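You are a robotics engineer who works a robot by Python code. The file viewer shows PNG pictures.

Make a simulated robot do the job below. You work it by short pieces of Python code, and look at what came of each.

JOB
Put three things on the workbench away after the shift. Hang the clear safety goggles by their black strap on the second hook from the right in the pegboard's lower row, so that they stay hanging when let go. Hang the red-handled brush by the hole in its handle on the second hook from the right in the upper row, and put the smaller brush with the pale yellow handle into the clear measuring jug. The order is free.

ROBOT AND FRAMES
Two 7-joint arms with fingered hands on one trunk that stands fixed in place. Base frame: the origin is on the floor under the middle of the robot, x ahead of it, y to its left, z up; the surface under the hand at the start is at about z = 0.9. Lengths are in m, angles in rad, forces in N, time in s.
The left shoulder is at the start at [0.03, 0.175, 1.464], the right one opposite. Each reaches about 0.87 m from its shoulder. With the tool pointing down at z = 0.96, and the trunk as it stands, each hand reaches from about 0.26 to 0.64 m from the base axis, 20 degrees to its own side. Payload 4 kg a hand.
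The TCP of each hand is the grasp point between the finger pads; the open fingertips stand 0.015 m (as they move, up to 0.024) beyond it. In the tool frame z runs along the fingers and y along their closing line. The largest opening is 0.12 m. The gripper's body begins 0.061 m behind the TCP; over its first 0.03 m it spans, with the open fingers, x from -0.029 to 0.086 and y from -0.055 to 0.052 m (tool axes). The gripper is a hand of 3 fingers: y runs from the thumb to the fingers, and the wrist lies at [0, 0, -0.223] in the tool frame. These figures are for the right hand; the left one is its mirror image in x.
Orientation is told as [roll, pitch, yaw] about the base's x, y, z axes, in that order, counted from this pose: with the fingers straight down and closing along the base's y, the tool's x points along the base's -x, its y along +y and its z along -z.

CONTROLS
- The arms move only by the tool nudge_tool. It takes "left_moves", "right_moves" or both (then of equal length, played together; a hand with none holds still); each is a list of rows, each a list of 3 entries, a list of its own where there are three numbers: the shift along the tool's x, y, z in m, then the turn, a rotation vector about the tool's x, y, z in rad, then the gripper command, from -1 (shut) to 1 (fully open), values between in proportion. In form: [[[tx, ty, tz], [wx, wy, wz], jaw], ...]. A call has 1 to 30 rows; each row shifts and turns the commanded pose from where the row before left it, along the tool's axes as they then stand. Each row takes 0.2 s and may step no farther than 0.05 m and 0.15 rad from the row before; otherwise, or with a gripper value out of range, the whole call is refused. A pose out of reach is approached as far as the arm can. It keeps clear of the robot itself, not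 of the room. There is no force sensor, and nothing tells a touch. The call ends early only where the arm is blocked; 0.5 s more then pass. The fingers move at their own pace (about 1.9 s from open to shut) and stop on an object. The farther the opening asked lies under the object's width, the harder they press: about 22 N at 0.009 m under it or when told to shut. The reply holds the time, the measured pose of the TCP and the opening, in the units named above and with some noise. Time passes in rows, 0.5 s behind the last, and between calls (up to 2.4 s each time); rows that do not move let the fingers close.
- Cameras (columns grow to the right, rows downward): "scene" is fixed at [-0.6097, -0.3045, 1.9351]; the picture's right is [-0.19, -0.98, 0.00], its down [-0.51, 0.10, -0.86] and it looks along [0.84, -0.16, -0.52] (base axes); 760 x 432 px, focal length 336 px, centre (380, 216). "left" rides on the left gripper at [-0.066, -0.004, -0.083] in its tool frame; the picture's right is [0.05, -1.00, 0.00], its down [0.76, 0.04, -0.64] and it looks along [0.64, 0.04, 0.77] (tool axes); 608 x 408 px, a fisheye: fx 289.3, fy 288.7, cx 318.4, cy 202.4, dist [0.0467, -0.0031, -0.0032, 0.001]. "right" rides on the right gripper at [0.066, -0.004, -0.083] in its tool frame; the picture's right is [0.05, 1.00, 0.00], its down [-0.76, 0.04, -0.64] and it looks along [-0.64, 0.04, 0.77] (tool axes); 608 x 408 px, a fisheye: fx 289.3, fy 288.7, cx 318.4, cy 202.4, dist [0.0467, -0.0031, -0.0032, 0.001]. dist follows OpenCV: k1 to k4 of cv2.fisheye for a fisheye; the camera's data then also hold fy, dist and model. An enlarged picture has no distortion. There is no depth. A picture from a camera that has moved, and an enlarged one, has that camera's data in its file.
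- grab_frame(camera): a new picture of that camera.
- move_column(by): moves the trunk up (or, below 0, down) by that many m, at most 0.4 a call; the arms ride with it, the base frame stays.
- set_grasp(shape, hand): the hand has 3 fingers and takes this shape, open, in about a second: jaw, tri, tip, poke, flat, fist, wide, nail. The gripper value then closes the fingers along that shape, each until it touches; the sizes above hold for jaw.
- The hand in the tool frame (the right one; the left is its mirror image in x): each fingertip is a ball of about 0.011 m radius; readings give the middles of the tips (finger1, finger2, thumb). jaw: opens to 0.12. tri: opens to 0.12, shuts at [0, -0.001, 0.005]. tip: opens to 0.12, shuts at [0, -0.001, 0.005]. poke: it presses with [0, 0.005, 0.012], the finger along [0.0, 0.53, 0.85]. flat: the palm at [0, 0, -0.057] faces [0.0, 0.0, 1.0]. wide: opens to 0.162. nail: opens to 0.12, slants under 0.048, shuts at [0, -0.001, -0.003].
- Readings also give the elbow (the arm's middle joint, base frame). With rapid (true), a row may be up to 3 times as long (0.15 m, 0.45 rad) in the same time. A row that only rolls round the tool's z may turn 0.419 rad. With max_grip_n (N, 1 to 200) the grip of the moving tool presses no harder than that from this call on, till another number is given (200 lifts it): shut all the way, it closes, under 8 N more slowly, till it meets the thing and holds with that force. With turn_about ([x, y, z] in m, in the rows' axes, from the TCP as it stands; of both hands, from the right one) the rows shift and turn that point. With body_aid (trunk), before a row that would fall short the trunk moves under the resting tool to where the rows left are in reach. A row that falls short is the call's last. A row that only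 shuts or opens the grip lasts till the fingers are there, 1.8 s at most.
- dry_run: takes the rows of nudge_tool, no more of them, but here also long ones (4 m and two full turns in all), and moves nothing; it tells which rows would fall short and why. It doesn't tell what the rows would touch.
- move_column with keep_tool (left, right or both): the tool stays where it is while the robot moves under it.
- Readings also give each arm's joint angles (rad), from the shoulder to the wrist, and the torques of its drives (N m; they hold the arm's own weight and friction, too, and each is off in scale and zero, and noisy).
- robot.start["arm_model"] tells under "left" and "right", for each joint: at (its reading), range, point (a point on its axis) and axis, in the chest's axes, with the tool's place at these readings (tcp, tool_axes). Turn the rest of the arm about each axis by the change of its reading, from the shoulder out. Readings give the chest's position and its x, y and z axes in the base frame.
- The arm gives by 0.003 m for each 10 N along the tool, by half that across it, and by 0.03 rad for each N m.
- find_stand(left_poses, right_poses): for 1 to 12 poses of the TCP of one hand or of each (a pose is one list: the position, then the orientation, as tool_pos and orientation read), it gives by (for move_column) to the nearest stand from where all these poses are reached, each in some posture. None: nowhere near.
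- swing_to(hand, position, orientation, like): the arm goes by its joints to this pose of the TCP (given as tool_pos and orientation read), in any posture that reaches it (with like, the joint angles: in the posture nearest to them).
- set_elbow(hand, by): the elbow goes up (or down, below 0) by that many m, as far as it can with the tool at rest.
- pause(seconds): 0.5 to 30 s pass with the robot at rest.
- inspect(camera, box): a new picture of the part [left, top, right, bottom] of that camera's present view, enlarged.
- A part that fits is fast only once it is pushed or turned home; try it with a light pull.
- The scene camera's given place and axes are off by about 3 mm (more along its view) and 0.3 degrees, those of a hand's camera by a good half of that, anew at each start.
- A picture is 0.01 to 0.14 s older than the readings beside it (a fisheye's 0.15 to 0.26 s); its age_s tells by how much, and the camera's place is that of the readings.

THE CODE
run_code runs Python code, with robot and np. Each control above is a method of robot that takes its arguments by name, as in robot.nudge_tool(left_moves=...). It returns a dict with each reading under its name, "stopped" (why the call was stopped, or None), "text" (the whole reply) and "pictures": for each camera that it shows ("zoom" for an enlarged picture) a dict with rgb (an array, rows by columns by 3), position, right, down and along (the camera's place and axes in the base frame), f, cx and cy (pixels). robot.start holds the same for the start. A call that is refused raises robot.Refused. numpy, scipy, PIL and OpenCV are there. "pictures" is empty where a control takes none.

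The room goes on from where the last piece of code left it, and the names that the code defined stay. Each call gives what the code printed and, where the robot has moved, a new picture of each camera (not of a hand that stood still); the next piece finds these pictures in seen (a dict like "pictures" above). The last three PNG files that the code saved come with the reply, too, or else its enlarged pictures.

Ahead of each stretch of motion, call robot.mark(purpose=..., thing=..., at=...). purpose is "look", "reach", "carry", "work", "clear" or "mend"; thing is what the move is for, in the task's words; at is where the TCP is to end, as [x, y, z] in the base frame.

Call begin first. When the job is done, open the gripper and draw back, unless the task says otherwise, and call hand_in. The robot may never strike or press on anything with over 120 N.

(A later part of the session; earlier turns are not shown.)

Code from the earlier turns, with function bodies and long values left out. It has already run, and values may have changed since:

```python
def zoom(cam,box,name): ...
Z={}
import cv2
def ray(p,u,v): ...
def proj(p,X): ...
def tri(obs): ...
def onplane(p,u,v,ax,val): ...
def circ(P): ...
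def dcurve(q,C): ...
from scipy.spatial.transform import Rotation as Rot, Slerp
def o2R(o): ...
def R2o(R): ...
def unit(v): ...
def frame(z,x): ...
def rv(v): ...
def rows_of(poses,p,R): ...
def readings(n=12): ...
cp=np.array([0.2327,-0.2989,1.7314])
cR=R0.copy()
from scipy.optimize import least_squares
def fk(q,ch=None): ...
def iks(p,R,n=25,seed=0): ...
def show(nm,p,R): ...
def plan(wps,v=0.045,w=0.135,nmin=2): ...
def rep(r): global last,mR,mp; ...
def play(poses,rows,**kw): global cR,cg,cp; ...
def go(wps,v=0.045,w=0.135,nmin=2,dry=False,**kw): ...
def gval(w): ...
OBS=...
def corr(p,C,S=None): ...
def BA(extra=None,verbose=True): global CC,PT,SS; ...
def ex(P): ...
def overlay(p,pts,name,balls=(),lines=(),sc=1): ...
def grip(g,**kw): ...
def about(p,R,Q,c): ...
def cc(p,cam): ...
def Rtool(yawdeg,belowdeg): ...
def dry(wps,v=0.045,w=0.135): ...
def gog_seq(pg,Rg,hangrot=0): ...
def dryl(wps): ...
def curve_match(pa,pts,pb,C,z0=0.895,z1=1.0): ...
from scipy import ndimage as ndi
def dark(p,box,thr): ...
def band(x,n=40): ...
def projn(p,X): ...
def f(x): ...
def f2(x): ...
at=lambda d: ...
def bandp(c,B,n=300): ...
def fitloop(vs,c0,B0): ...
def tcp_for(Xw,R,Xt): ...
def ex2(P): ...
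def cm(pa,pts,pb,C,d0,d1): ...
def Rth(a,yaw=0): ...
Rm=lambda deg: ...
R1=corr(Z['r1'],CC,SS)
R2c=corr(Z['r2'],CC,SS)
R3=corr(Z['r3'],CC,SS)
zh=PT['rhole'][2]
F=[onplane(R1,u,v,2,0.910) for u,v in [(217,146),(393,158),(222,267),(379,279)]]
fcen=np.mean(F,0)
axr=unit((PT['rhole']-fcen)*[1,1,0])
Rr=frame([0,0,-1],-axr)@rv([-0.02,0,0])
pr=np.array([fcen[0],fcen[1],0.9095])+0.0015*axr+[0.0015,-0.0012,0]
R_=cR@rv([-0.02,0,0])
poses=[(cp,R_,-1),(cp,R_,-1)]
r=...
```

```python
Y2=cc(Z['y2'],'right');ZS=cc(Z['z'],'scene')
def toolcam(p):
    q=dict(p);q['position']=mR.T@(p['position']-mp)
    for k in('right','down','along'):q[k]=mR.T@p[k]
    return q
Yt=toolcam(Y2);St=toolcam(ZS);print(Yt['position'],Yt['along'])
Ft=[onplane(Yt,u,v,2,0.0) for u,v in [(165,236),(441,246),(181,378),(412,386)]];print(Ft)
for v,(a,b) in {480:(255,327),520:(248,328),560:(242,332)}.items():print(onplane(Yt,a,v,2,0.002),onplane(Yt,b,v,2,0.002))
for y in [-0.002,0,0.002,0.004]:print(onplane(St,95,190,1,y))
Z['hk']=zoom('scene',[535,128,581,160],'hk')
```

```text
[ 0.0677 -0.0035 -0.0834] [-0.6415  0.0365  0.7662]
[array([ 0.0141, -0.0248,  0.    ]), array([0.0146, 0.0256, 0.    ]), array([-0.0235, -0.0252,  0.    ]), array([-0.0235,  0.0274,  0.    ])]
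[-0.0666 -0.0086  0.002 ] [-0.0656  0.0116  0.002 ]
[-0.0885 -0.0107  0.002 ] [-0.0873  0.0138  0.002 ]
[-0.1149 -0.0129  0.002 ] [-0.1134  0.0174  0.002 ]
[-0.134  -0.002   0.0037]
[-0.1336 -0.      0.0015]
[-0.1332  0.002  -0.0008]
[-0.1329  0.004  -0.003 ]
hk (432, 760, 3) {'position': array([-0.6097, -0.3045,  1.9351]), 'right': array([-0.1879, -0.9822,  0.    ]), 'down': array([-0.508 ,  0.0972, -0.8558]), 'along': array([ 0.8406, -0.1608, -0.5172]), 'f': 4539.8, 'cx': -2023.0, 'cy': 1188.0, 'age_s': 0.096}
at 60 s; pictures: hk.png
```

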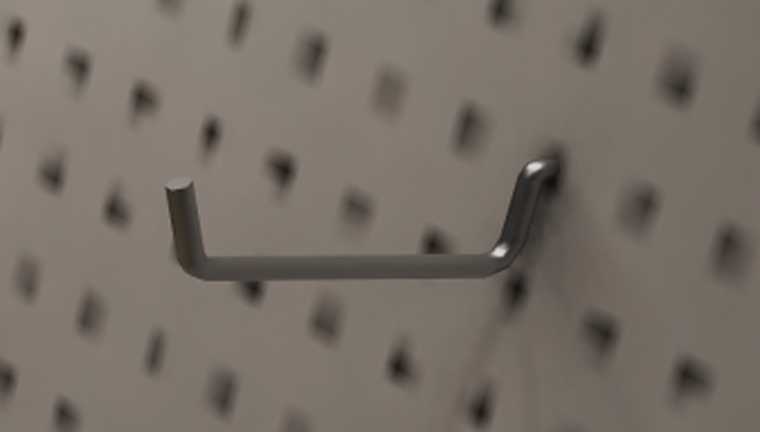

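```python
Z['hk'].update(cam='scene',shot='s');HK=corr(Z['hk'],CC,SS)
kn=onplane(HK,497,264,1,PT['lknee'][1]);tp_=onplane(HK,179,184,1,PT['ltip'][1]);print(kn,tp_)
xU=(kn[0]+tp_[0])/2
tipU=onplane(HK,179,184,0,xU);bendU=onplane(HK,194,270,0,xU);kneeU=onplane(HK,497,264,0,xU);print(tipU,bendU,kneeU)
dU=unit(tipU-bendU);aU=np.degrees(np.arctan2(dU[2],dU[1]));print(dU,aU,np.linalg.norm(tipU-bendU))
holeT=np.array([-0.1333,0.0022,0.0048])
Bt=frame([0,0.03,1],[1,-0.017,0])      # brush frame in the tool frame
def Rtool_b(a,yaw=0): return Rth(a,yaw)@Bt.T
Rm=lambda deg:rv([0,0,np.radians(deg)])@cR
Rpre=Rtool_b(aU)
pre=tcp_for(tipU+0.034*dU+[0.028,0,0],Rpre,holeT)
s2=Slerp([0,1],Rot.from_matrix([Rm(-125),Rpre]))
wps=[([0.20,-0.47,1.13],Rm(-30),-1),([0.215,-0.55,1.40],Rm(-100),-1),([0.205,-0.68,1.60],s2(0.55).as_matrix(),-1),(pre,Rpre,-1)]
rest=[(tcp_for(tipU+0.012*dU,Rpre,holeT),Rpre,-1),(tcp_for(bendU+0.006*dU,Rpre,holeT),Rpre,-1),(tcp_for(bendU,Rtool_b(34),holeT),Rtool_b(34),-1),(tcp_for(bendU+[0,-0.03,-0.001],Rtool_b(3),holeT),Rtool_b(3),-1)]
print(pre,dry(wps),dryl(wps+rest))
```

```text
[ 0.1583 -0.973   1.622 ] [ 0.1574 -0.8952  1.6441]
[ 0.1579 -0.8955  1.6439] [ 0.1579 -0.9038  1.6257] [ 0.1579 -0.9726  1.6222]
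[0.     0.4147 0.91  ] 65.50030198416867 0.019961494482566206
[ 0.1861 -0.7581  1.624 ] (24, 'every row is in reach') every row is in reach
at 60 s; pictures: scene
```

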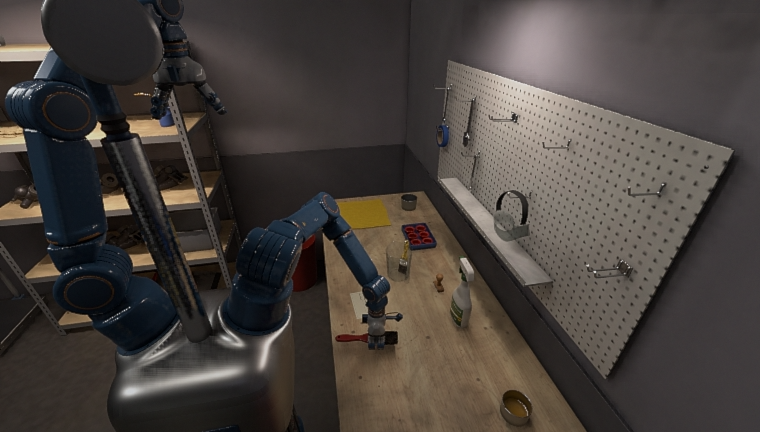

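```python
poses,rows=plan(wps,0.04,0.125)
E=np.array([p+R@np.array([-0.148,0.002,0.005]) for p,R,g in poses]);print(E[-9:])
assert E[:,1].min()>-0.9
r=go(wps,v=0.04,w=0.125)
Z['t1']=zoom('right',[240,220,420,350],'t1')
Z['t2']=zoom('scene',[505,115,575,165],'t2')
```

```text
[[ 0.3223 -0.696   1.5063]
 [ 0.3077 -0.7279  1.5443]
 [ 0.2912 -0.7591  1.5789]
 [ 0.2731 -0.7891  1.6079]
 [ 0.2539 -0.8171  1.629 ]
 [ 0.2339 -0.8427  1.649 ]
 [ 0.2113 -0.8681  1.6665]
 [ 0.1937 -0.8866  1.677 ]
 [ 0.1854 -0.8949  1.6807]]
26 rows; every row is in reach
t 65.9 stopped None pos [ 0.1847 -0.7594  1.6246] err [-0.0014 -0.0013  0.0006] roterr [ 0.0055  0.0006 -0.0018] w 0.0452
 tips [[0.015, 0.0333, -0.0024], [-0.015, 0.0327, -0.003], [-0.0002, -0.034, -0.0046]] 
 q [0.66, 0.681, -1.92, 0.597, -1.981, -1.667, 1.555] tau [-2.31, -13.52, -4.68, -2.21, -0.13, 0.99, -0.12] elbow [0.1709, -0.4077, 1.6649] chest [-0.0004, -0.0002, 1.4642]
t1 (608, 608, 3) {'position': array([ 0.1851, -0.6644,  1.6721]), 'right': array([ 0.9988,  0.0203, -0.0439]), 'down': array([ 0.0483, -0.4342,  0.8995]), 'along': array([-0.0008, -0.9006, -0.4346]), 'f': 873.5, 'cx': 262.1, 'cy': 25.6, 'age_s': 0.24}
t2 (432, 760, 3) {'position': array([-0.6097, -0.3045,  1.9351]), 'right': array([-0.1879, -0.9822,  0.    ]), 'down': array([-0.508 ,  0.0972, -0.8558]), 'along': array([ 0.8406, -0.1608, -0.5172]), 'f': 2905.5, 'cx': -1002.4, 'cy': 872.6, 'age_s': 0.075}
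at 66 s; pictures: scene, right, t1.png, t2.png
```

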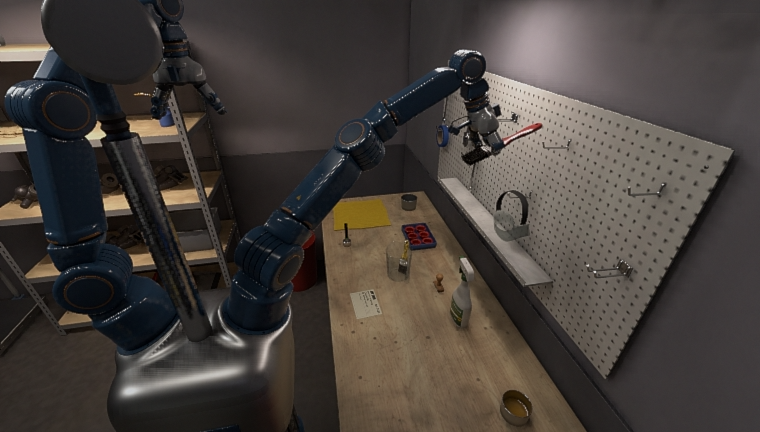

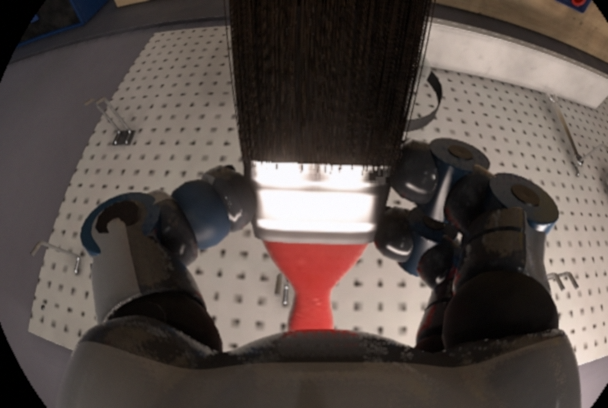

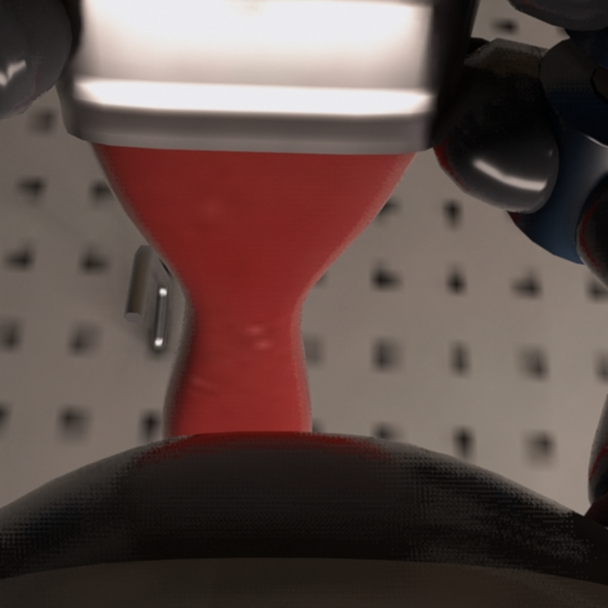

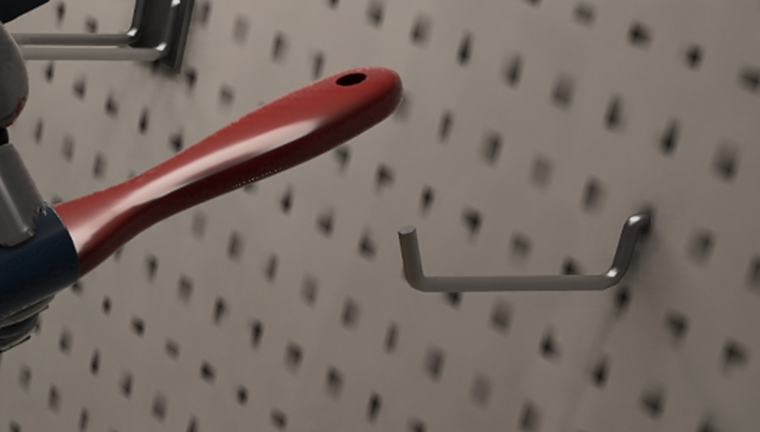

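```python
Z['t3']=zoom('right',[270,262,345,337],'t3')
Z['t4']=zoom('scene',[520,118,564,156],'t4')
```

```text
t3 (608, 608, 3) {'position': array([ 0.1851, -0.6644,  1.6721]), 'right': array([ 0.9988,  0.0203, -0.0439]), 'down': array([ 0.0483, -0.4342,  0.8995]), 'along': array([-0.0008, -0.9006, -0.4346]), 'f': 2077.7, 'cx': 388.7, 'cy': -434.6, 'age_s': 0.24}
t4 (432, 760, 3) {'position': array([-0.6097, -0.3045,  1.9351]), 'right': array([-0.1879, -0.9822,  0.    ]), 'down': array([-0.508 ,  0.0972, -0.8558]), 'along': array([ 0.8406, -0.1608, -0.5172]), 'f': 3823.0, 'cx': -1461.7, 'cy': 1114.1, 'age_s': 0.075}
at 66 s; pictures: t3.png, t4.png
```

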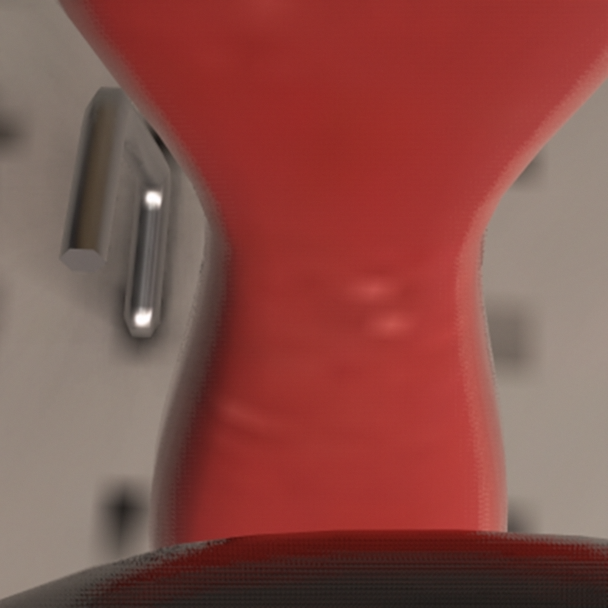

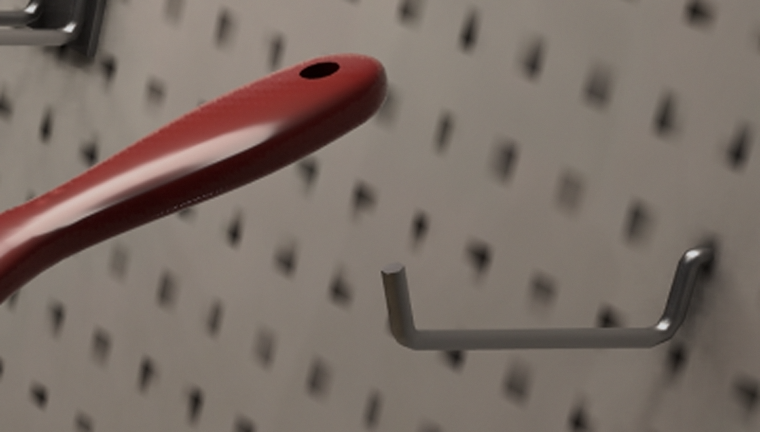

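```python
T3=cc(Z['t3'],'right');T4=cc(Z['t4'],'scene');T1=cc(Z['t1'],'right')
tipM=tri([(T3,84,259),(T4,393,269)]);print('tip',tipM,tipU)
print('bend',tri([(T3,108,108),(T4,405,340)]),'knee',tri([(T3,151,180),(T4,661,337)]))
T3t=toolcam(T3);T1t=toolcam(T1);T4t=toolcam(T4)
cl=[onplane(T1t,254,145,2,0.002)]+[onplane(T3t,u,v,2,0.004) for u,v in [(344.5,250),(331.5,400),(330.5,480),(329.5,530)]]
cl=np.array(cl);print(cl)
k=np.polyfit(cl[:,0],cl[:,1],1);yh=np.polyval(k,-0.1333);print(k,yh)
hT=onplane(T4t,319,69,1,yh);print('hole top in tool',hT)
print('tip in tool',mR.T@(tipM[0]-mp))
print('wire',np.linalg.norm(onplane(T3,62,256,1,tipM[0][1])-onplane(T3,106,262,1,tipM[0][1])))
# handle thickness/side outline
for u,v in [(387,82),(376,112),(330,146),(300,162)]:print(onplane(T4t,u,v,1,yh))
print(dryl(rest))
```

```text
tip (array([ 0.1566, -0.8947,  1.6437]), [0.0005, 0.0005]) [ 0.1579 -0.8955  1.6439]
bend (array([ 0.1566, -0.9026,  1.6262]), [0.0003, 0.0003]) knee (array([ 0.1554, -0.9707,  1.6228]), [0.0001, 0.0001])
[[-0.0246  0.0009  0.002 ]
 [-0.0713  0.0013  0.004 ]
 [-0.0936  0.0011  0.004 ]
 [-0.1072  0.0015  0.004 ]
 [-0.1165  0.0018  0.004 ]]
[-0.0082  0.0006] 0.0017285671088548768
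hole top in tool [-0.137   0.0017 -0.0038]
tip in tool [-0.1318 -0.0244  0.0388]
wire 0.004742045289695925
[-0.152   0.0017  0.0073]
[-0.1482  0.0017  0.0132]
[-0.1361  0.0017  0.0161]
[-0.1285  0.0017  0.0164]
every row is in reach
at 66 s; pictures: scene
```

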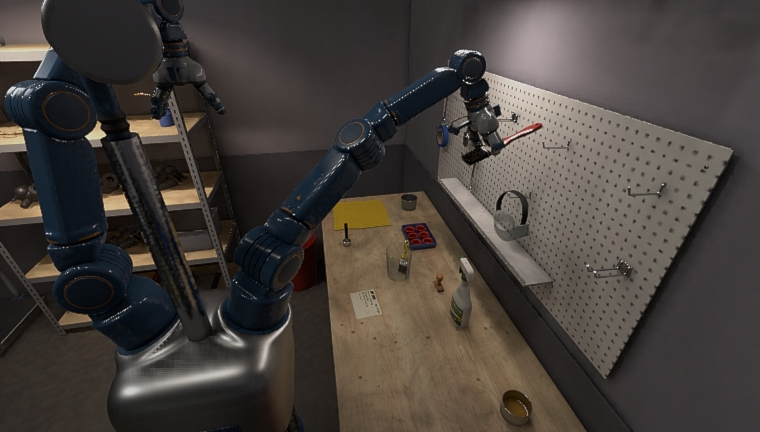

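```python
REF=cc(seen['right'],'right') if 'right' in seen else cc(robot.grab_frame(camera='right')['pictures']['right'],'right')
refp,refR=mp.copy(),mR.copy()
tipT=onplane(T4t,393,269,1,-0.0244);print('tip by the same ray',tipT)
tipW=mp+mR@tipT;holeS=hT.copy()
dW=dU.copy()
want=tipW+0.0180*dW;now=mp+mR@holeS;dl=want-now;print(dl)
p1=cp+dl
r=go([(cp+dl*[0.75,0.35,0.35],cR,-1),(p1,cR,-1)],v=0.007)
Z['t5']=zoom('scene',[524,122,568,156],'t5')
Z['t6']=zoom('right',[240,220,420,350],'t6')
```

```text
tip by the same ray [-0.132  -0.0244  0.0383]
[-0.0273 -0.0044 -0.0235]
7 rows; every row is in reach
t 67.6 stopped None pos [ 0.1583 -0.7645  1.6013] err [-0.0004 -0.002   0.0008] roterr [0.0036 0.0015 0.0007] w 0.0452
 tips [[0.015, 0.0333, -0.0024], [-0.015, 0.0327, -0.003], [-0.0002, -0.034, -0.0046]] 
 q [0.593, 0.709, -1.948, 0.801, -1.997, -1.583, 1.422] tau [-1.86, -13.25, -5.7, -3.88, 0.0, 0.92, -0.05] elbow [0.1849, -0.4009, 1.6623] chest [-0.0006, -0.0003, 1.4642]
t5 (432, 760, 3) {'position': array([-0.6097, -0.3045,  1.9351]), 'right': array([-0.1879, -0.9822,  0.    ]), 'down': array([-0.508 ,  0.0972, -0.8558]), 'along': array([ 0.8406, -0.1608, -0.5172]), 'f': 4272.7, 'cx': -1729.2, 'cy': 1194.4, 'age_s': 0.084}
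t6 (608, 608, 3) {'position': array([ 0.1579, -0.6704,  1.6495]), 'right': array([ 0.9988,  0.0217, -0.0428]), 'down': array([ 0.0479, -0.4342,  0.8995]), 'along': array([ 0.001 , -0.9006, -0.4347]), 'f': 873.5, 'cx': 262.1, 'cy': 25.6, 'age_s': 0.217}
at 68 s; pictures: scene, right, t5.png, t6.png
```

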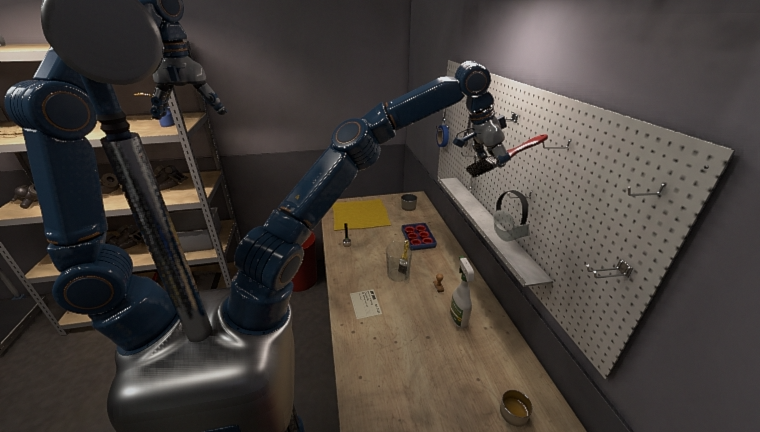

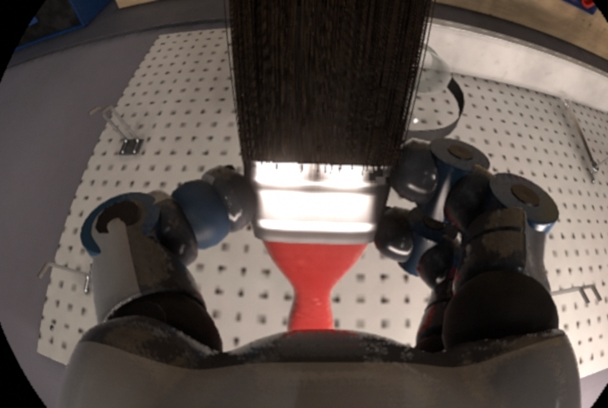

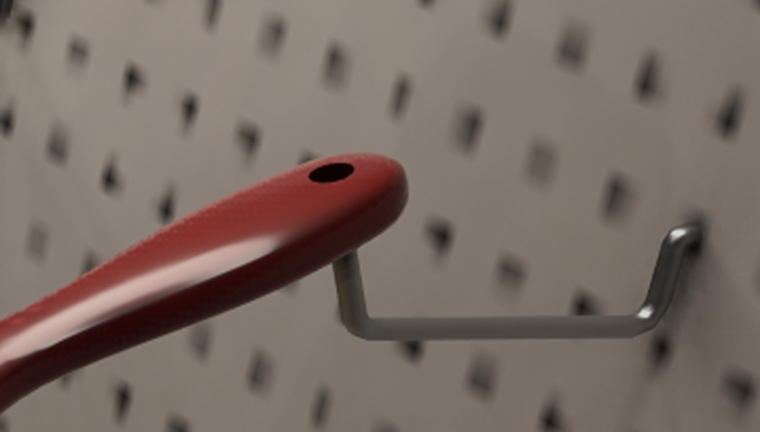

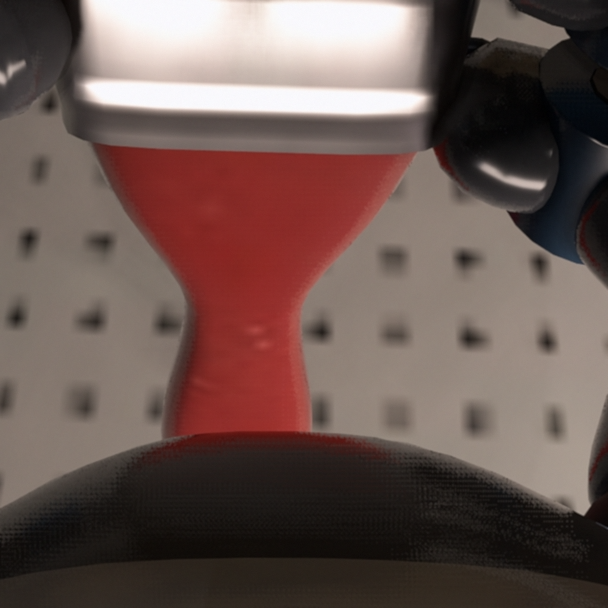

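```python
def projv(p,X):
    d=X-p['position'];x,y,z=d@p['right'],d@p['down'],d@p['along']
    r=np.hypot(x,y);th=np.arctan2(r,z);k=p['dist'];td=th*(1+k[0]*th**2+k[1]*th**4+k[2]*th**6+k[3]*th**8)
    return np.stack([p['cx']+p['f']*td*x/r,p['cy']+p['fy']*td*y/r],-1)
YB=-0.9775
gx=np.arange(-0.15,0.55,0.001);gz=np.arange(1.25,1.75,0.001)
GX=np.stack(np.broadcast_arrays(gx[None,:],YB,gz[:,None]),-1)
# fixed mask: parts of the hand view not covered by hand or brush
mask=np.zeros((408,608),np.uint8)
for poly in ([(150,45),(222,40),(228,160),(160,178),(100,185),(120,110)],[(198,258),(258,250),(284,290),(280,330),(228,342),(215,295)],[(345,290),(368,255),(385,268),(425,285),(412,338),(342,328)],[(470,90),(550,105),(570,180),(520,168),(470,135)],[(565,190),(600,185),(600,280),(560,280)],[(50,290),(78,245),(85,320),(45,350)]):
    cv2.fillPoly(mask,[np.array(poly,np.int32)],1)
def ortho(p):
    uv=(projv(p,GX)-0.5).astype(np.float32);g=p['rgb'].astype(np.float32).mean(2)
    return cv2.remap(g,uv[...,0],uv[...,1],cv2.INTER_CUBIC),cv2.remap(mask,uv[...,0],uv[...,1],cv2.INTER_NEAREST)>0
def odo(cur):
    A,mA=ortho(REF);p=dict(cur)
    for it in range(2):
        B,mB=ortho(p);m=mA&mB;X=[];UV=[];h=11;s=6
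        ok=ndi.minimum_filter(m,2*(h+3)+1)
        for i in range(h+s,len(gz)-h-s,6):
            for j in range(h+s,len(gx)-h-s,6):
                if not ok[i,j]:continue
                t=A[i-h:i+h+1,j-h:j+h+1]
                if t[4:-4,4:-4].std()<6:continue
                c=cv2.matchTemplate(B[i-h-s:i+h+s+1,j-h-s:j+h+s+1],t,cv2.TM_CCOEFF_NORMED)
                a,b=np.unravel_index(c.argmax(),c.shape)
                if c.max()<0.8 or min(a,b)==0 or max(a,b)==2*s:continue
                sub=lambda l,m_,r_:0.5*(l-r_)/(l-2*m_+r_)
                dz=a-s+sub(*c[a-1:a+2,b]);dx=b-s+sub(*c[a,b-1:b+2])
                X.append(GX[i,j]);UV.append(projv(p,GX[i,j]+[dx*.001,0,dz*.001]))
        X=np.array(X);UV=np.array(UV);B0=np.c_[cur['right'],cur['down'],cur['along']]
        def mk(x):
            q=dict(cur);q['position']=cur['position']+x[:3];q['right'],q['down'],q['along']=(rv(x[3:])@B0).T;return q
        so=least_squares(lambda x:np.r_[((projv(mk(x),X)-UV)/0.5).ravel(),x[:3]/0.001,x[3:]/0.003],np.zeros(6),x_scale=1e-3,loss='soft_l1');p=mk(so.x)
    print('odo',len(X),so.x,'rms px',np.sqrt(np.mean((projv(p,X)-UV)**2)))
    Q=rv(so.x[3:]);return p['position']+Q@(mp-cur['position']),Q@mR
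def rel(p,R,S=None,uv=None):
    h=p+R@holeS;F_=np.c_[[1,0,0],np.cross(dU,[1,0,0]),dU];print('hole-tip by hand  [x, across, along]',F_.T@(h-tipW))
    if S is not None:
        h2=onplane(S,*uv,0,h[0]);print('hole-tip by scene [x, across, along]',F_.T@(h2-tipW));return h2
    return h
T5=cc(Z['t5'],'scene')
rel(mp,mR,T5,(331.5,172.5))
po,Ro=odo(cc(seen['right'],'right'));rel(po,Ro,T5,(331.5,172.5))
print(proj(T5,tipW),np.cross(dU,[1,0,0]))
```

```text
hole-tip by hand  [x, across, along] [ 0.0013 -0.0007  0.0182]
hole-tip by scene [x, across, along] [ 0.0013 -0.001   0.0176]
odo 611 [ 0.0006  0.0015  0.0018 -0.0052 -0.0063 -0.0084] rms px 0.07821718538640601
hole-tip by hand  [x, across, along] [ 0.     -0.0005  0.0215]
hole-tip by scene [x, across, along] [ 0.     -0.0003  0.0184]
[343.6686 249.8908] [ 0.      0.91   -0.4147]
at 68 s; pictures: none, as the robot has not moved
```

```python
r=robot.pause(seconds=0.5);rep(r)
Hc=cc(robot.grab_frame(camera='right')['pictures']['right'],'right')
Z['t5']=zoom('scene',[524,122,568,156],'t5');T5=cc(Z['t5'],'scene')
def holepx(p,near):
    g=p['rgb'].astype(float);u,v=np.round(near).astype(int);w=g[v-30:v+31,u-45:u+46]
    m=(w[...,0]<45);lab,n=ndi.label(m);best=None
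    for i in range(1,n+1):
        yy,xx=np.nonzero(lab==i)
        if len(yy)<150 or yy.min()==0 or xx.min()==0 or yy.max()==60 or xx.max()==90:continue
        c=np.array([xx.mean()+u-45+0.5,yy.mean()+v-30+0.5])
        if best is None or np.linalg.norm(c-near)<np.linalg.norm(best-near):best=c
    return best
uv=holepx(T5,np.array([331,172]));print(uv,holepx(T4,np.array([319,69])))
rel(mp,mR,T5,uv);po,Ro=odo(Hc);rel(po,Ro,T5,uv)
```

```text
t 68.1 stopped None pos [ 0.1583 -0.7646  1.6014] err [-0.0004 -0.0021  0.0009] roterr [0.0036 0.0015 0.0007] w 0.0452
 tips [[0.015, 0.0333, -0.0024], [-0.015, 0.0327, -0.003], [-0.0002, -0.034, -0.0046]] 
 q [0.593, 0.709, -1.95, 0.799, -1.997, -1.583, 1.422] tau [-2.25, -13.41, -5.84, -3.44, -0.02, 0.87, -0.04] elbow [0.1849, -0.4009, 1.6623] chest [-0.0007, -0.0003, 1.4642]
t5 (432, 760, 3) {'position': array([-0.6097, -0.3045,  1.9351]), 'right': array([-0.1879, -0.9822,  0.    ]), 'down': array([-0.508 ,  0.0972, -0.8558]), 'along': array([ 0.8406, -0.1608, -0.5172]), 'f': 4272.7, 'cx': -1729.2, 'cy': 1194.4, 'age_s': 0.093}
[332.9598 173.542 ] [319.6762  70.5695]
hole-tip by hand  [x, across, along] [ 0.0013 -0.0008  0.0182]
hole-tip by scene [x, across, along] [ 0.0013 -0.0012  0.0173]
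odo 606 [ 0.0003  0.0005 -0.0001 -0.0045 -0.0059 -0.0089] rms px 0.07161241558608297
hole-tip by hand  [x, across, along] [-0.0004 -0.0006  0.0192]
hole-tip by scene [x, across, along] [-0.0004 -0.0003  0.0183]
at 68 s; pictures: scene, t5.png
```

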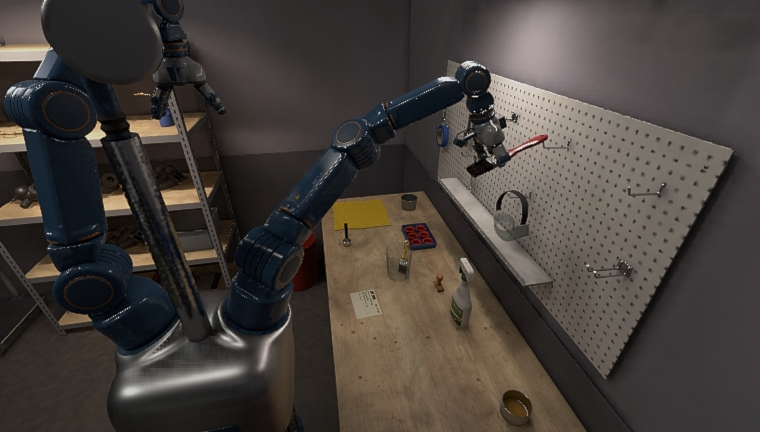

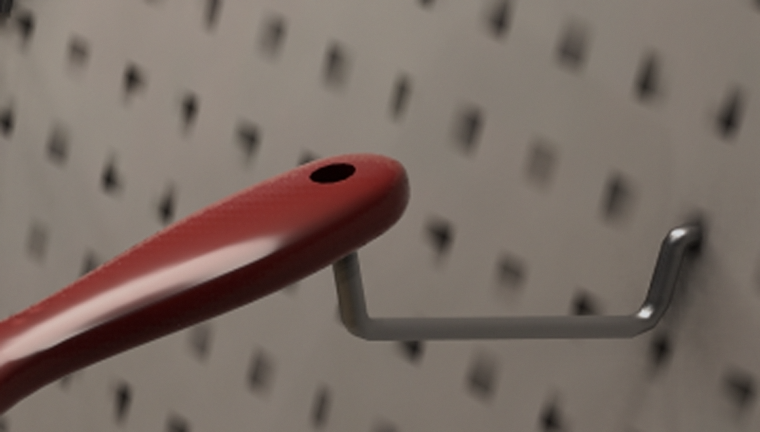

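```python
acr=np.cross(dU,[1,0,0])
r=go([(cp-0.0215*dU+0.0005*acr+[0.0001,0,0],cR,-1)],v=0.004)
Z['t5']=zoom('scene',[524,122,568,156],'t5');T5=cc(Z['t5'],'scene')
Z['t6']=zoom('right',[240,220,420,350],'t6')
rel(mp,mR)
```

```text
7 rows; every row is in reach
t 69.8 stopped None pos [ 0.159  -0.7732  1.5804] err [ 0.0002 -0.0022 -0.0003] roterr [0.0036 0.0024 0.0003] w 0.0452
 tips [[0.015, 0.0333, -0.0024], [-0.015, 0.0327, -0.003], [-0.0002, -0.034, -0.0046]] 
 q [0.595, 0.74, -1.934, 0.846, -1.986, -1.539, 1.4] tau [-2.43, -13.51, -6.28, -3.18, -0.03, 0.93, -0.06] elbow [0.1875, -0.3984, 1.6517] chest [-0.0007, -0.0004, 1.4642]
t5 (432, 760, 3) {'position': array([-0.6097, -0.3045,  1.9351]), 'right': array([-0.1879, -0.9822,  0.    ]), 'down': array([-0.508 ,  0.0972, -0.8558]), 'along': array([ 0.8406, -0.1608, -0.5172]), 'f': 4272.7, 'cx': -1729.2, 'cy': 1194.4, 'age_s': 0.076}
t6 (608, 608, 3) {'position': array([ 0.1588, -0.6777,  1.6283]), 'right': array([ 0.9988,  0.0244, -0.0437]), 'down': array([ 0.05  , -0.4352,  0.899 ]), 'along': array([ 0.0029, -0.9   , -0.4359]), 'f': 873.5, 'cx': 262.1, 'cy': 25.6, 'age_s': 0.242}
hole-tip by hand  [x, across, along] [ 0.002   0.0001 -0.0045]
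at 70 s; pictures: scene, right, t5.png, t6.png
```

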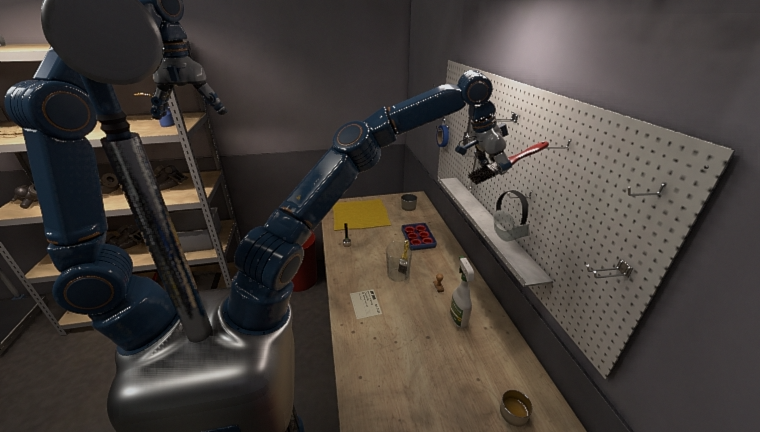

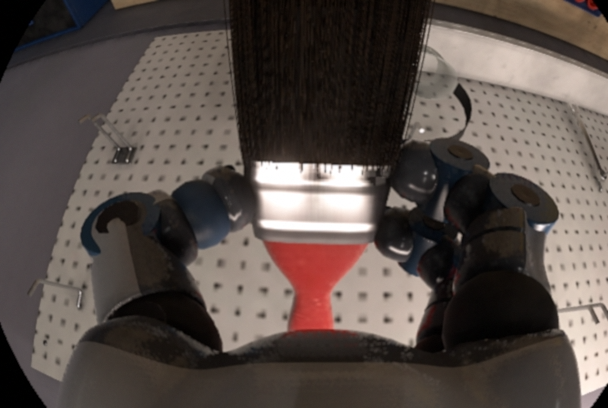

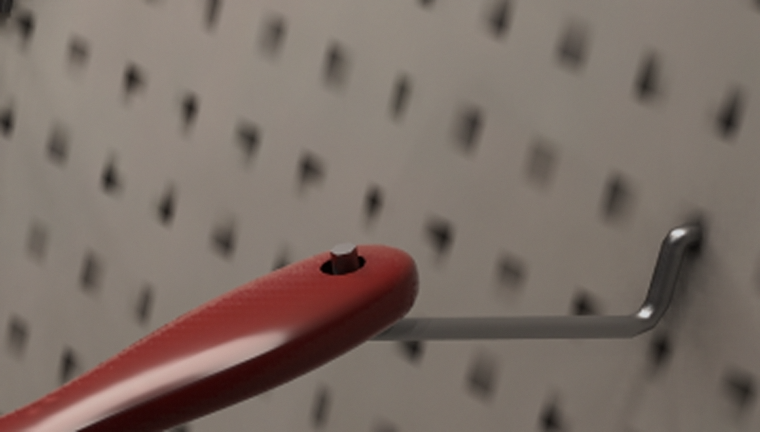

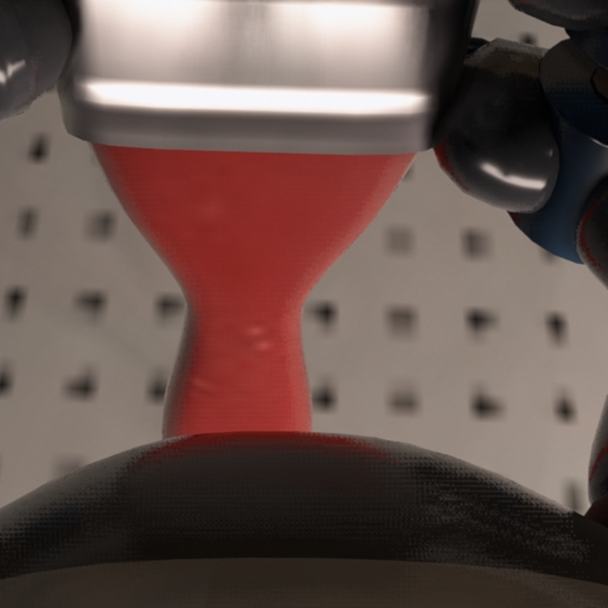

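```python
from scipy.optimize import minimize
aw=np.radians(65.3);sh=np.radians(3)
d1=np.array([np.cos(aw),np.sin(aw)]);d2=-np.array([np.cos(sh),np.sin(sh)])   # (y,z) from the bend, mm
Wp=np.r_[np.outer(np.linspace(0,20,101),d1),np.outer(np.linspace(0,40,201),d2)]
def clear(c,a):
    n=np.array([np.cos(a),np.sin(a)]);e=np.array([-np.sin(a),np.cos(a)]);u=(Wp-c)@e;w=(Wp-c)@n
    def box(u0,u1,h):
        du=np.maximum(u0-u,u-u1);dw=np.abs(w)-h
        return np.hypot(np.maximum(du,0),np.maximum(dw,0))+np.minimum(np.maximum(du,dw),0)
    return min(box(4.25,13,5.3).min(),box(-100,-4.25,5.75).min())-2.4
for a in [65,60,55,50,45,40,34,28,22,16,10,3]:
    ar=np.radians(a);n=np.array([np.cos(ar),np.sin(ar)]);e=np.array([-np.sin(ar),np.cos(ar)]);out=[]
    for s_ in np.arange(10,-11,-2):
        ls=np.arange(-3,8,0.1);cl_=[clear(s_*n+l*e,ar) for l in ls];i=np.argmax(cl_);out.append('%4.1f(%3.1f)'%(cl_[i],ls[i]))
    print(a,' '.join(out))
print(holepx(T5,np.array([342,266])))
```

```text
65  1.8(0.1)  1.8(0.0)  0.7(1.1) -0.5(2.3) -1.7(3.5) -2.8(4.6) -3.8(5.6) -4.5(7.1) -5.4(-3.0) -4.1(-3.0) -2.8(-3.0)
60  1.3(0.9)  1.3(0.7)  1.0(0.9) -0.1(1.9) -1.2(3.0) -2.3(4.1) -3.2(4.9) -4.1(5.9) -4.4(7.8) -4.7(-3.0) -3.5(-3.0)
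55  0.8(1.8)  0.8(1.4)  0.8(1.1)  0.2(1.6) -0.8(2.6) -1.8(3.6) -2.7(4.5) -3.5(5.3) -3.6(7.3) -4.5(7.9) -4.1(-3.0)
50  0.2(2.7)  0.2(2.1)  0.3(1.6)  0.4(1.4) -0.4(2.2) -1.3(3.1) -2.2(4.0) -2.9(4.7) -3.2(6.2) -3.4(7.9) -4.4(7.9)
45 -0.3(3.6) -0.4(2.9) -0.3(2.2)  0.0(1.8) -0.1(1.9) -0.9(2.7) -1.6(3.4) -2.3(4.1) -2.7(5.2) -2.8(6.9) -3.2(7.9)
40 -0.9(4.6) -0.9(3.7) -0.9(2.8) -0.5(2.3) -0.0(1.8) -0.4(2.2) -1.1(2.9) -1.8(3.6) -2.3(4.4) -2.3(5.8) -2.3(7.4)
34 -1.7(5.9) -1.7(4.7) -1.6(3.5) -1.1(2.9) -0.6(2.4)  0.0(1.8) -0.5(2.3) -1.1(2.9) -1.6(3.5) -1.6(4.7) -1.6(5.9)
28 -2.4(7.5) -2.3(5.9) -2.4(4.4) -1.8(3.6) -1.1(2.9) -0.5(2.3) -0.0(1.8) -0.5(2.3) -0.9(2.7) -0.9(3.6) -0.9(4.6)
22 -3.6(7.9) -2.9(7.2) -2.9(5.5) -2.5(4.3) -1.8(3.6) -1.0(2.8) -0.2(2.0)  0.1(1.7) -0.2(2.0) -0.2(2.7) -0.2(3.4)
16 -4.5(-3.0) -3.9(7.9) -3.4(6.6) -3.1(4.9) -2.4(4.1) -1.5(3.3) -0.6(2.4)  0.3(1.5)  0.5(1.3)  0.5(1.8)  0.5(2.3)
10 -3.7(-3.0) -4.8(-3.0) -4.1(7.9) -3.8(5.5) -3.0(4.8) -2.1(3.9) -1.1(2.9) -0.0(1.8)  1.1(0.8)  1.1(1.0)  1.1(1.2)
3 -2.7(-3.0) -4.1(-3.0) -5.3(-3.0) -4.5(7.1) -3.8(5.6) -2.8(4.6) -1.7(3.5) -0.5(2.3)  0.7(1.1)  1.8(0.0)  1.8(0.0)
[342.7814 265.6126]
at 70 s; pictures: none, as the robot has not moved
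```

```python
hcT=np.array([-0.1345,0.0017,0.0027]);Rins=cR.copy();aI=65.5
Bc=cp+cR@hcT-0.0104*dU
Bs=tipW-0.020*dU          # the bend, in the frame of the scene measurements
tabA=[3,10,16,22,28,34,40,45,50,55,60,63,65.5];tabS=[-10,-8,-6,-4,-2,0,2,3.2,4.2,5.5,6.8,8.2,10.4];tabL=[0.3,1.0,1.3,1.7,1.8,1.8,1.8,1.8,1.4,1.2,0.8,0.4,0]
def ne(a): a=np.radians(a);return np.array([0,np.cos(a),np.sin(a)]),np.array([0,-np.sin(a),np.cos(a)])
def hpos(a): n,e=ne(a);return (np.interp(a,tabA,tabS)*n+np.interp(a,tabA,tabL)*e)/1000
def pose_a(a,off=np.zeros(3)):
    R=rv([-np.radians(aI-a),0,0])@Rins;return (Bc+off+hpos(a)-R@hcT,R,-1)
def check(a,name='t5'):
    global T5
    Z[name]=zoom('scene',[524,126,568,160],name);T5=cc(Z[name],'scene');n,e=ne(a)
    X=Bs+hpos(a)+0.00575*n;print('expected px',proj(T5,X))
    overlay(T5,[],'o1',lines=[[X+0.00425*(np.cos(t)*e+np.sin(t)*np.array([1,0,0])) for t in np.linspace(0,2*np.pi,30)]],sc=2)
def swing(As,off0=np.zeros(3),off1=np.zeros(3)):
    poses=[pose_a(a,off0+(off1-off0)*(i+1)/len(As)) for i,a in enumerate(As)];rows=rows_of(poses,cp,cR)
    d=robot.dry_run(right_moves=rows)['text'];print(d.split('\n')[0])
    if 'every row' in d:return play(poses,rows)
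r=swing([64,61.5,58,54.5,51,48,46.5])
Z['t6']=zoom('right',[240,220,420,350],'t6');check(46.5)
```

```text
every row is in reach
t 71.6 stopped None pos [ 0.1585 -0.7991  1.5381] err [-0.0003 -0.0009  0.0005] roterr [-0.0009  0.0001 -0.0029] w 0.0452
 tips [[0.015, 0.0333, -0.0024], [-0.0142, 0.0328, -0.0037], [-0.0002, -0.034, -0.0046]] 
 q [0.333, 0.881, -2.011, 1.354, -1.805, -1.016, 1.143] tau [-2.08, -11.1, -8.4, -4.27, 0.05, 1.05, -0.01] elbow [0.2508, -0.3565, 1.6362] chest [-0.0005, -0.0005, 1.4642]
t6 (608, 608, 3) {'position': array([ 0.1582, -0.6948,  1.553 ]), 'right': array([ 0.9988,  0.0045, -0.0478]), 'down': array([ 0.048 , -0.115 ,  0.9923]), 'along': array([-0.001 , -0.9934, -0.1151]), 'f': 873.5, 'cx': 262.1, 'cy': 25.6, 'age_s': 0.235}
t5 (432, 760, 3) {'position': array([-0.6097, -0.3045,  1.9351]), 'right': array([-0.1879, -0.9822,  0.    ]), 'down': array([-0.508 ,  0.0972, -0.8558]), 'along': array([ 0.8406, -0.1608, -0.5172]), 'f': 4272.7, 'cx': -1729.2, 'cy': 1143.5, 'age_s': 0.102}
expected px [345.0277 245.8278]
at 72 s; pictures: scene, right, t6.png, t5.png, o1.png
```

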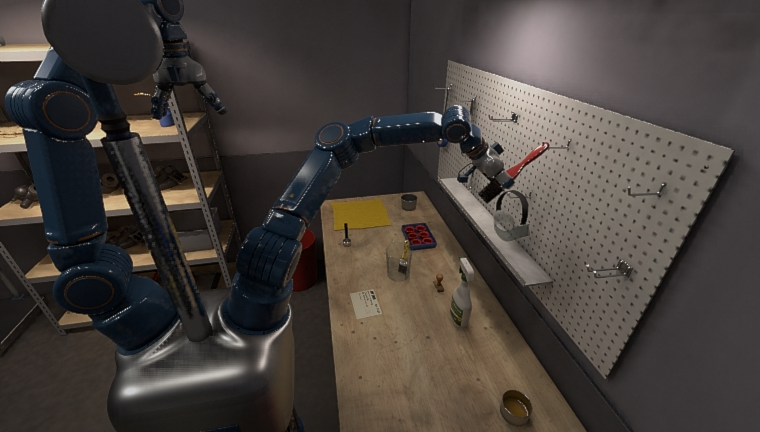

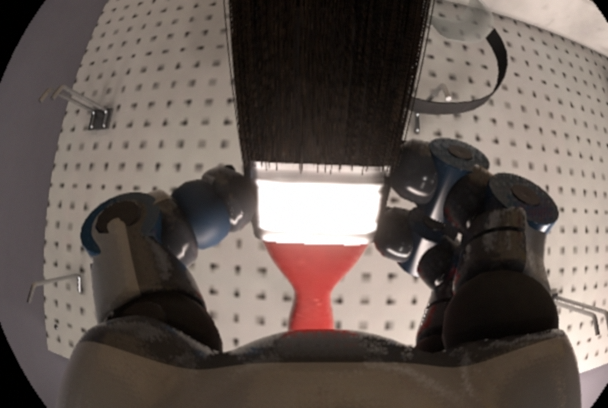

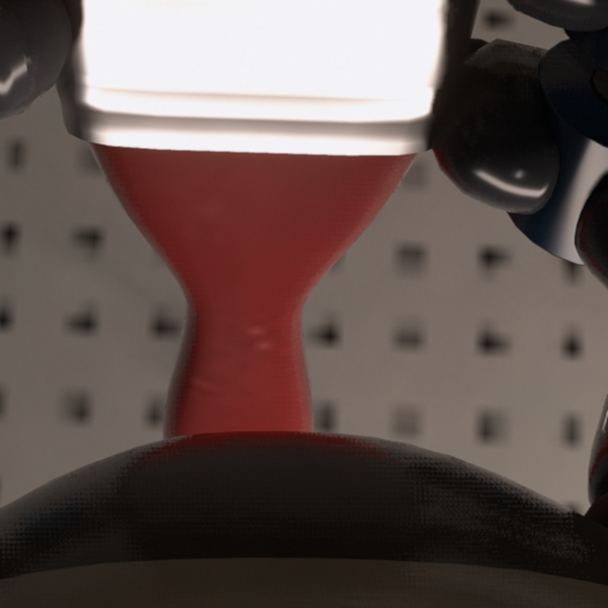

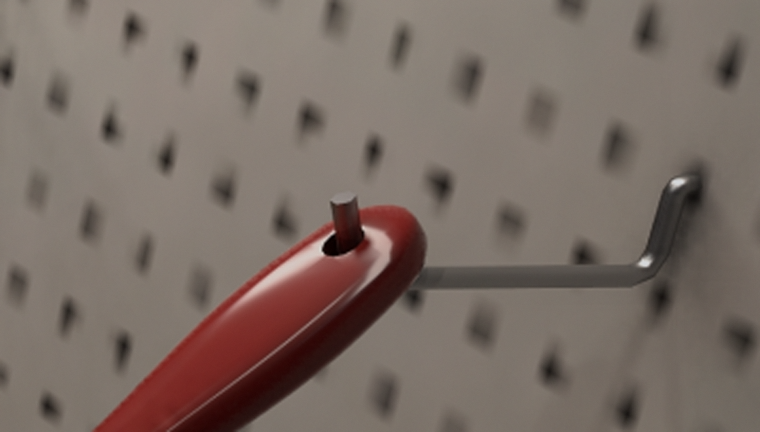

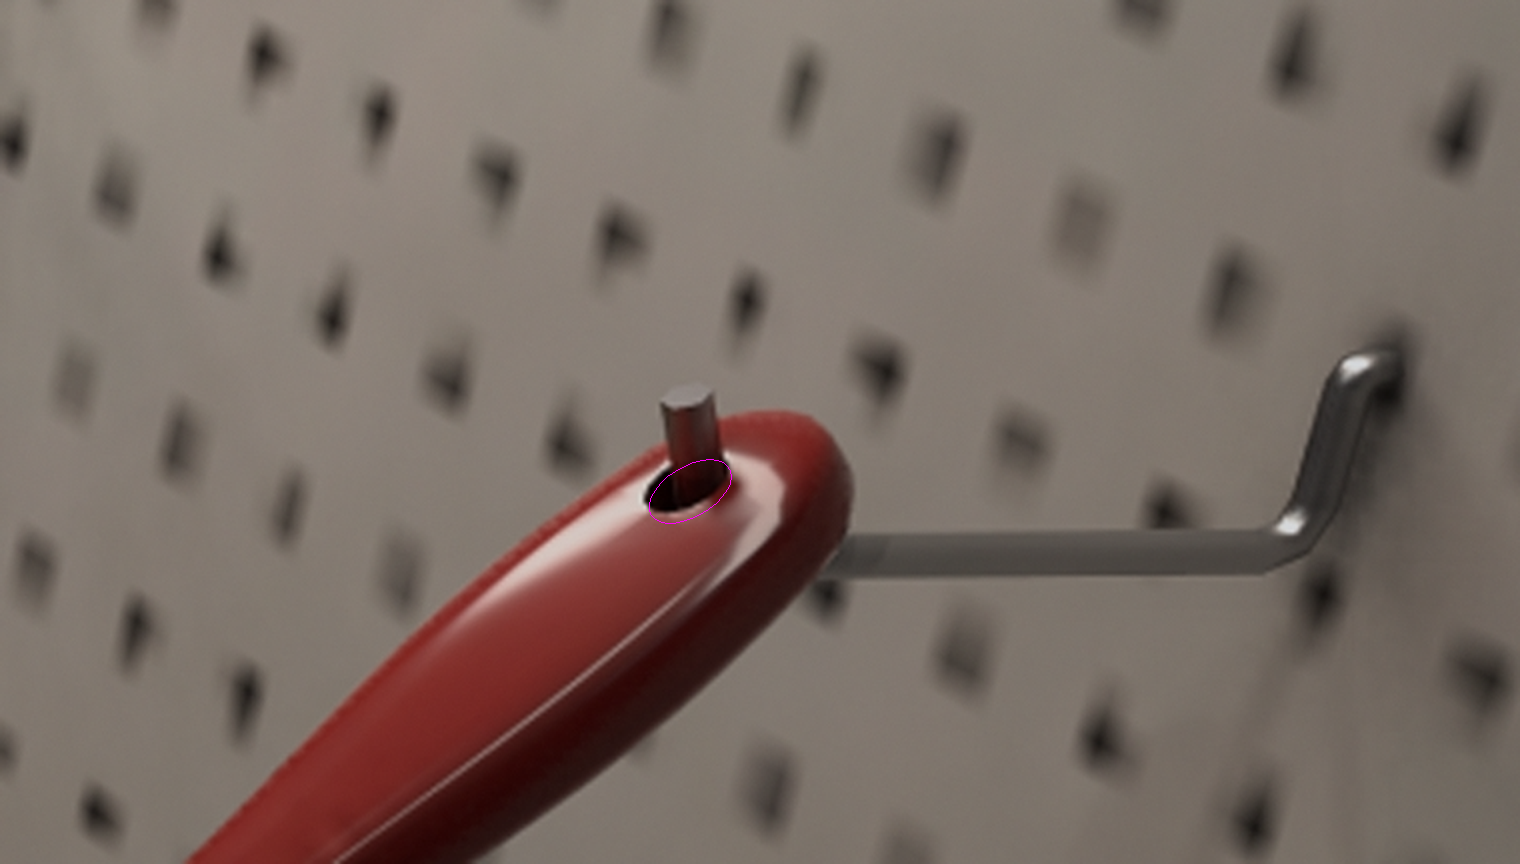

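```python
off=-0.0007*ne(40)[0]
r=swing([45,42,38.5,35,31.5,28,25.5,24],np.zeros(3),off)
Z['t6']=zoom('right',[240,220,420,350],'t6');check(24)
```

```text
every row is in reach
t 73.7 stopped None pos [ 0.1566 -0.8459  1.5031] err [-0.0022  0.      0.0006] roterr [0.0028 0.0049 0.0025] w 0.0451
 tips [[0.0152, 0.0324, -0.0038], [-0.0164, 0.0331, -0.0037], [-0.0002, -0.034, -0.0046]] 
 q [0.333, 0.981, -1.845, 1.566, -1.166, -0.539, 0.606] tau [-2.35, -10.78, -8.14, -2.36, 0.21, 0.44, -0.02] elbow [0.2744, -0.3535, 1.6028] chest [-0.0006, -0.0003, 1.4642]
t6 (608, 608, 3) {'position': array([ 0.1565, -0.7452,  1.4759]), 'right': array([ 0.9986, -0.0105, -0.0518]), 'down': array([0.0527, 0.2734, 0.9604]), 'along': array([ 0.0041, -0.9618,  0.2736]), 'f': 873.5, 'cx': 262.1, 'cy': 25.6, 'age_s': 0.21}
t5 (432, 760, 3) {'position': array([-0.6097, -0.3045,  1.9351]), 'right': array([-0.1879, -0.9822,  0.    ]), 'down': array([-0.508 ,  0.0972, -0.8558]), 'along': array([ 0.8406, -0.1608, -0.5172]), 'f': 4272.7, 'cx': -1729.2, 'cy': 1143.5, 'age_s': 0.078}
expected px [354.4256 268.9688]
at 74 s; pictures: scene, right, t6.png, t5.png, o1.png
```

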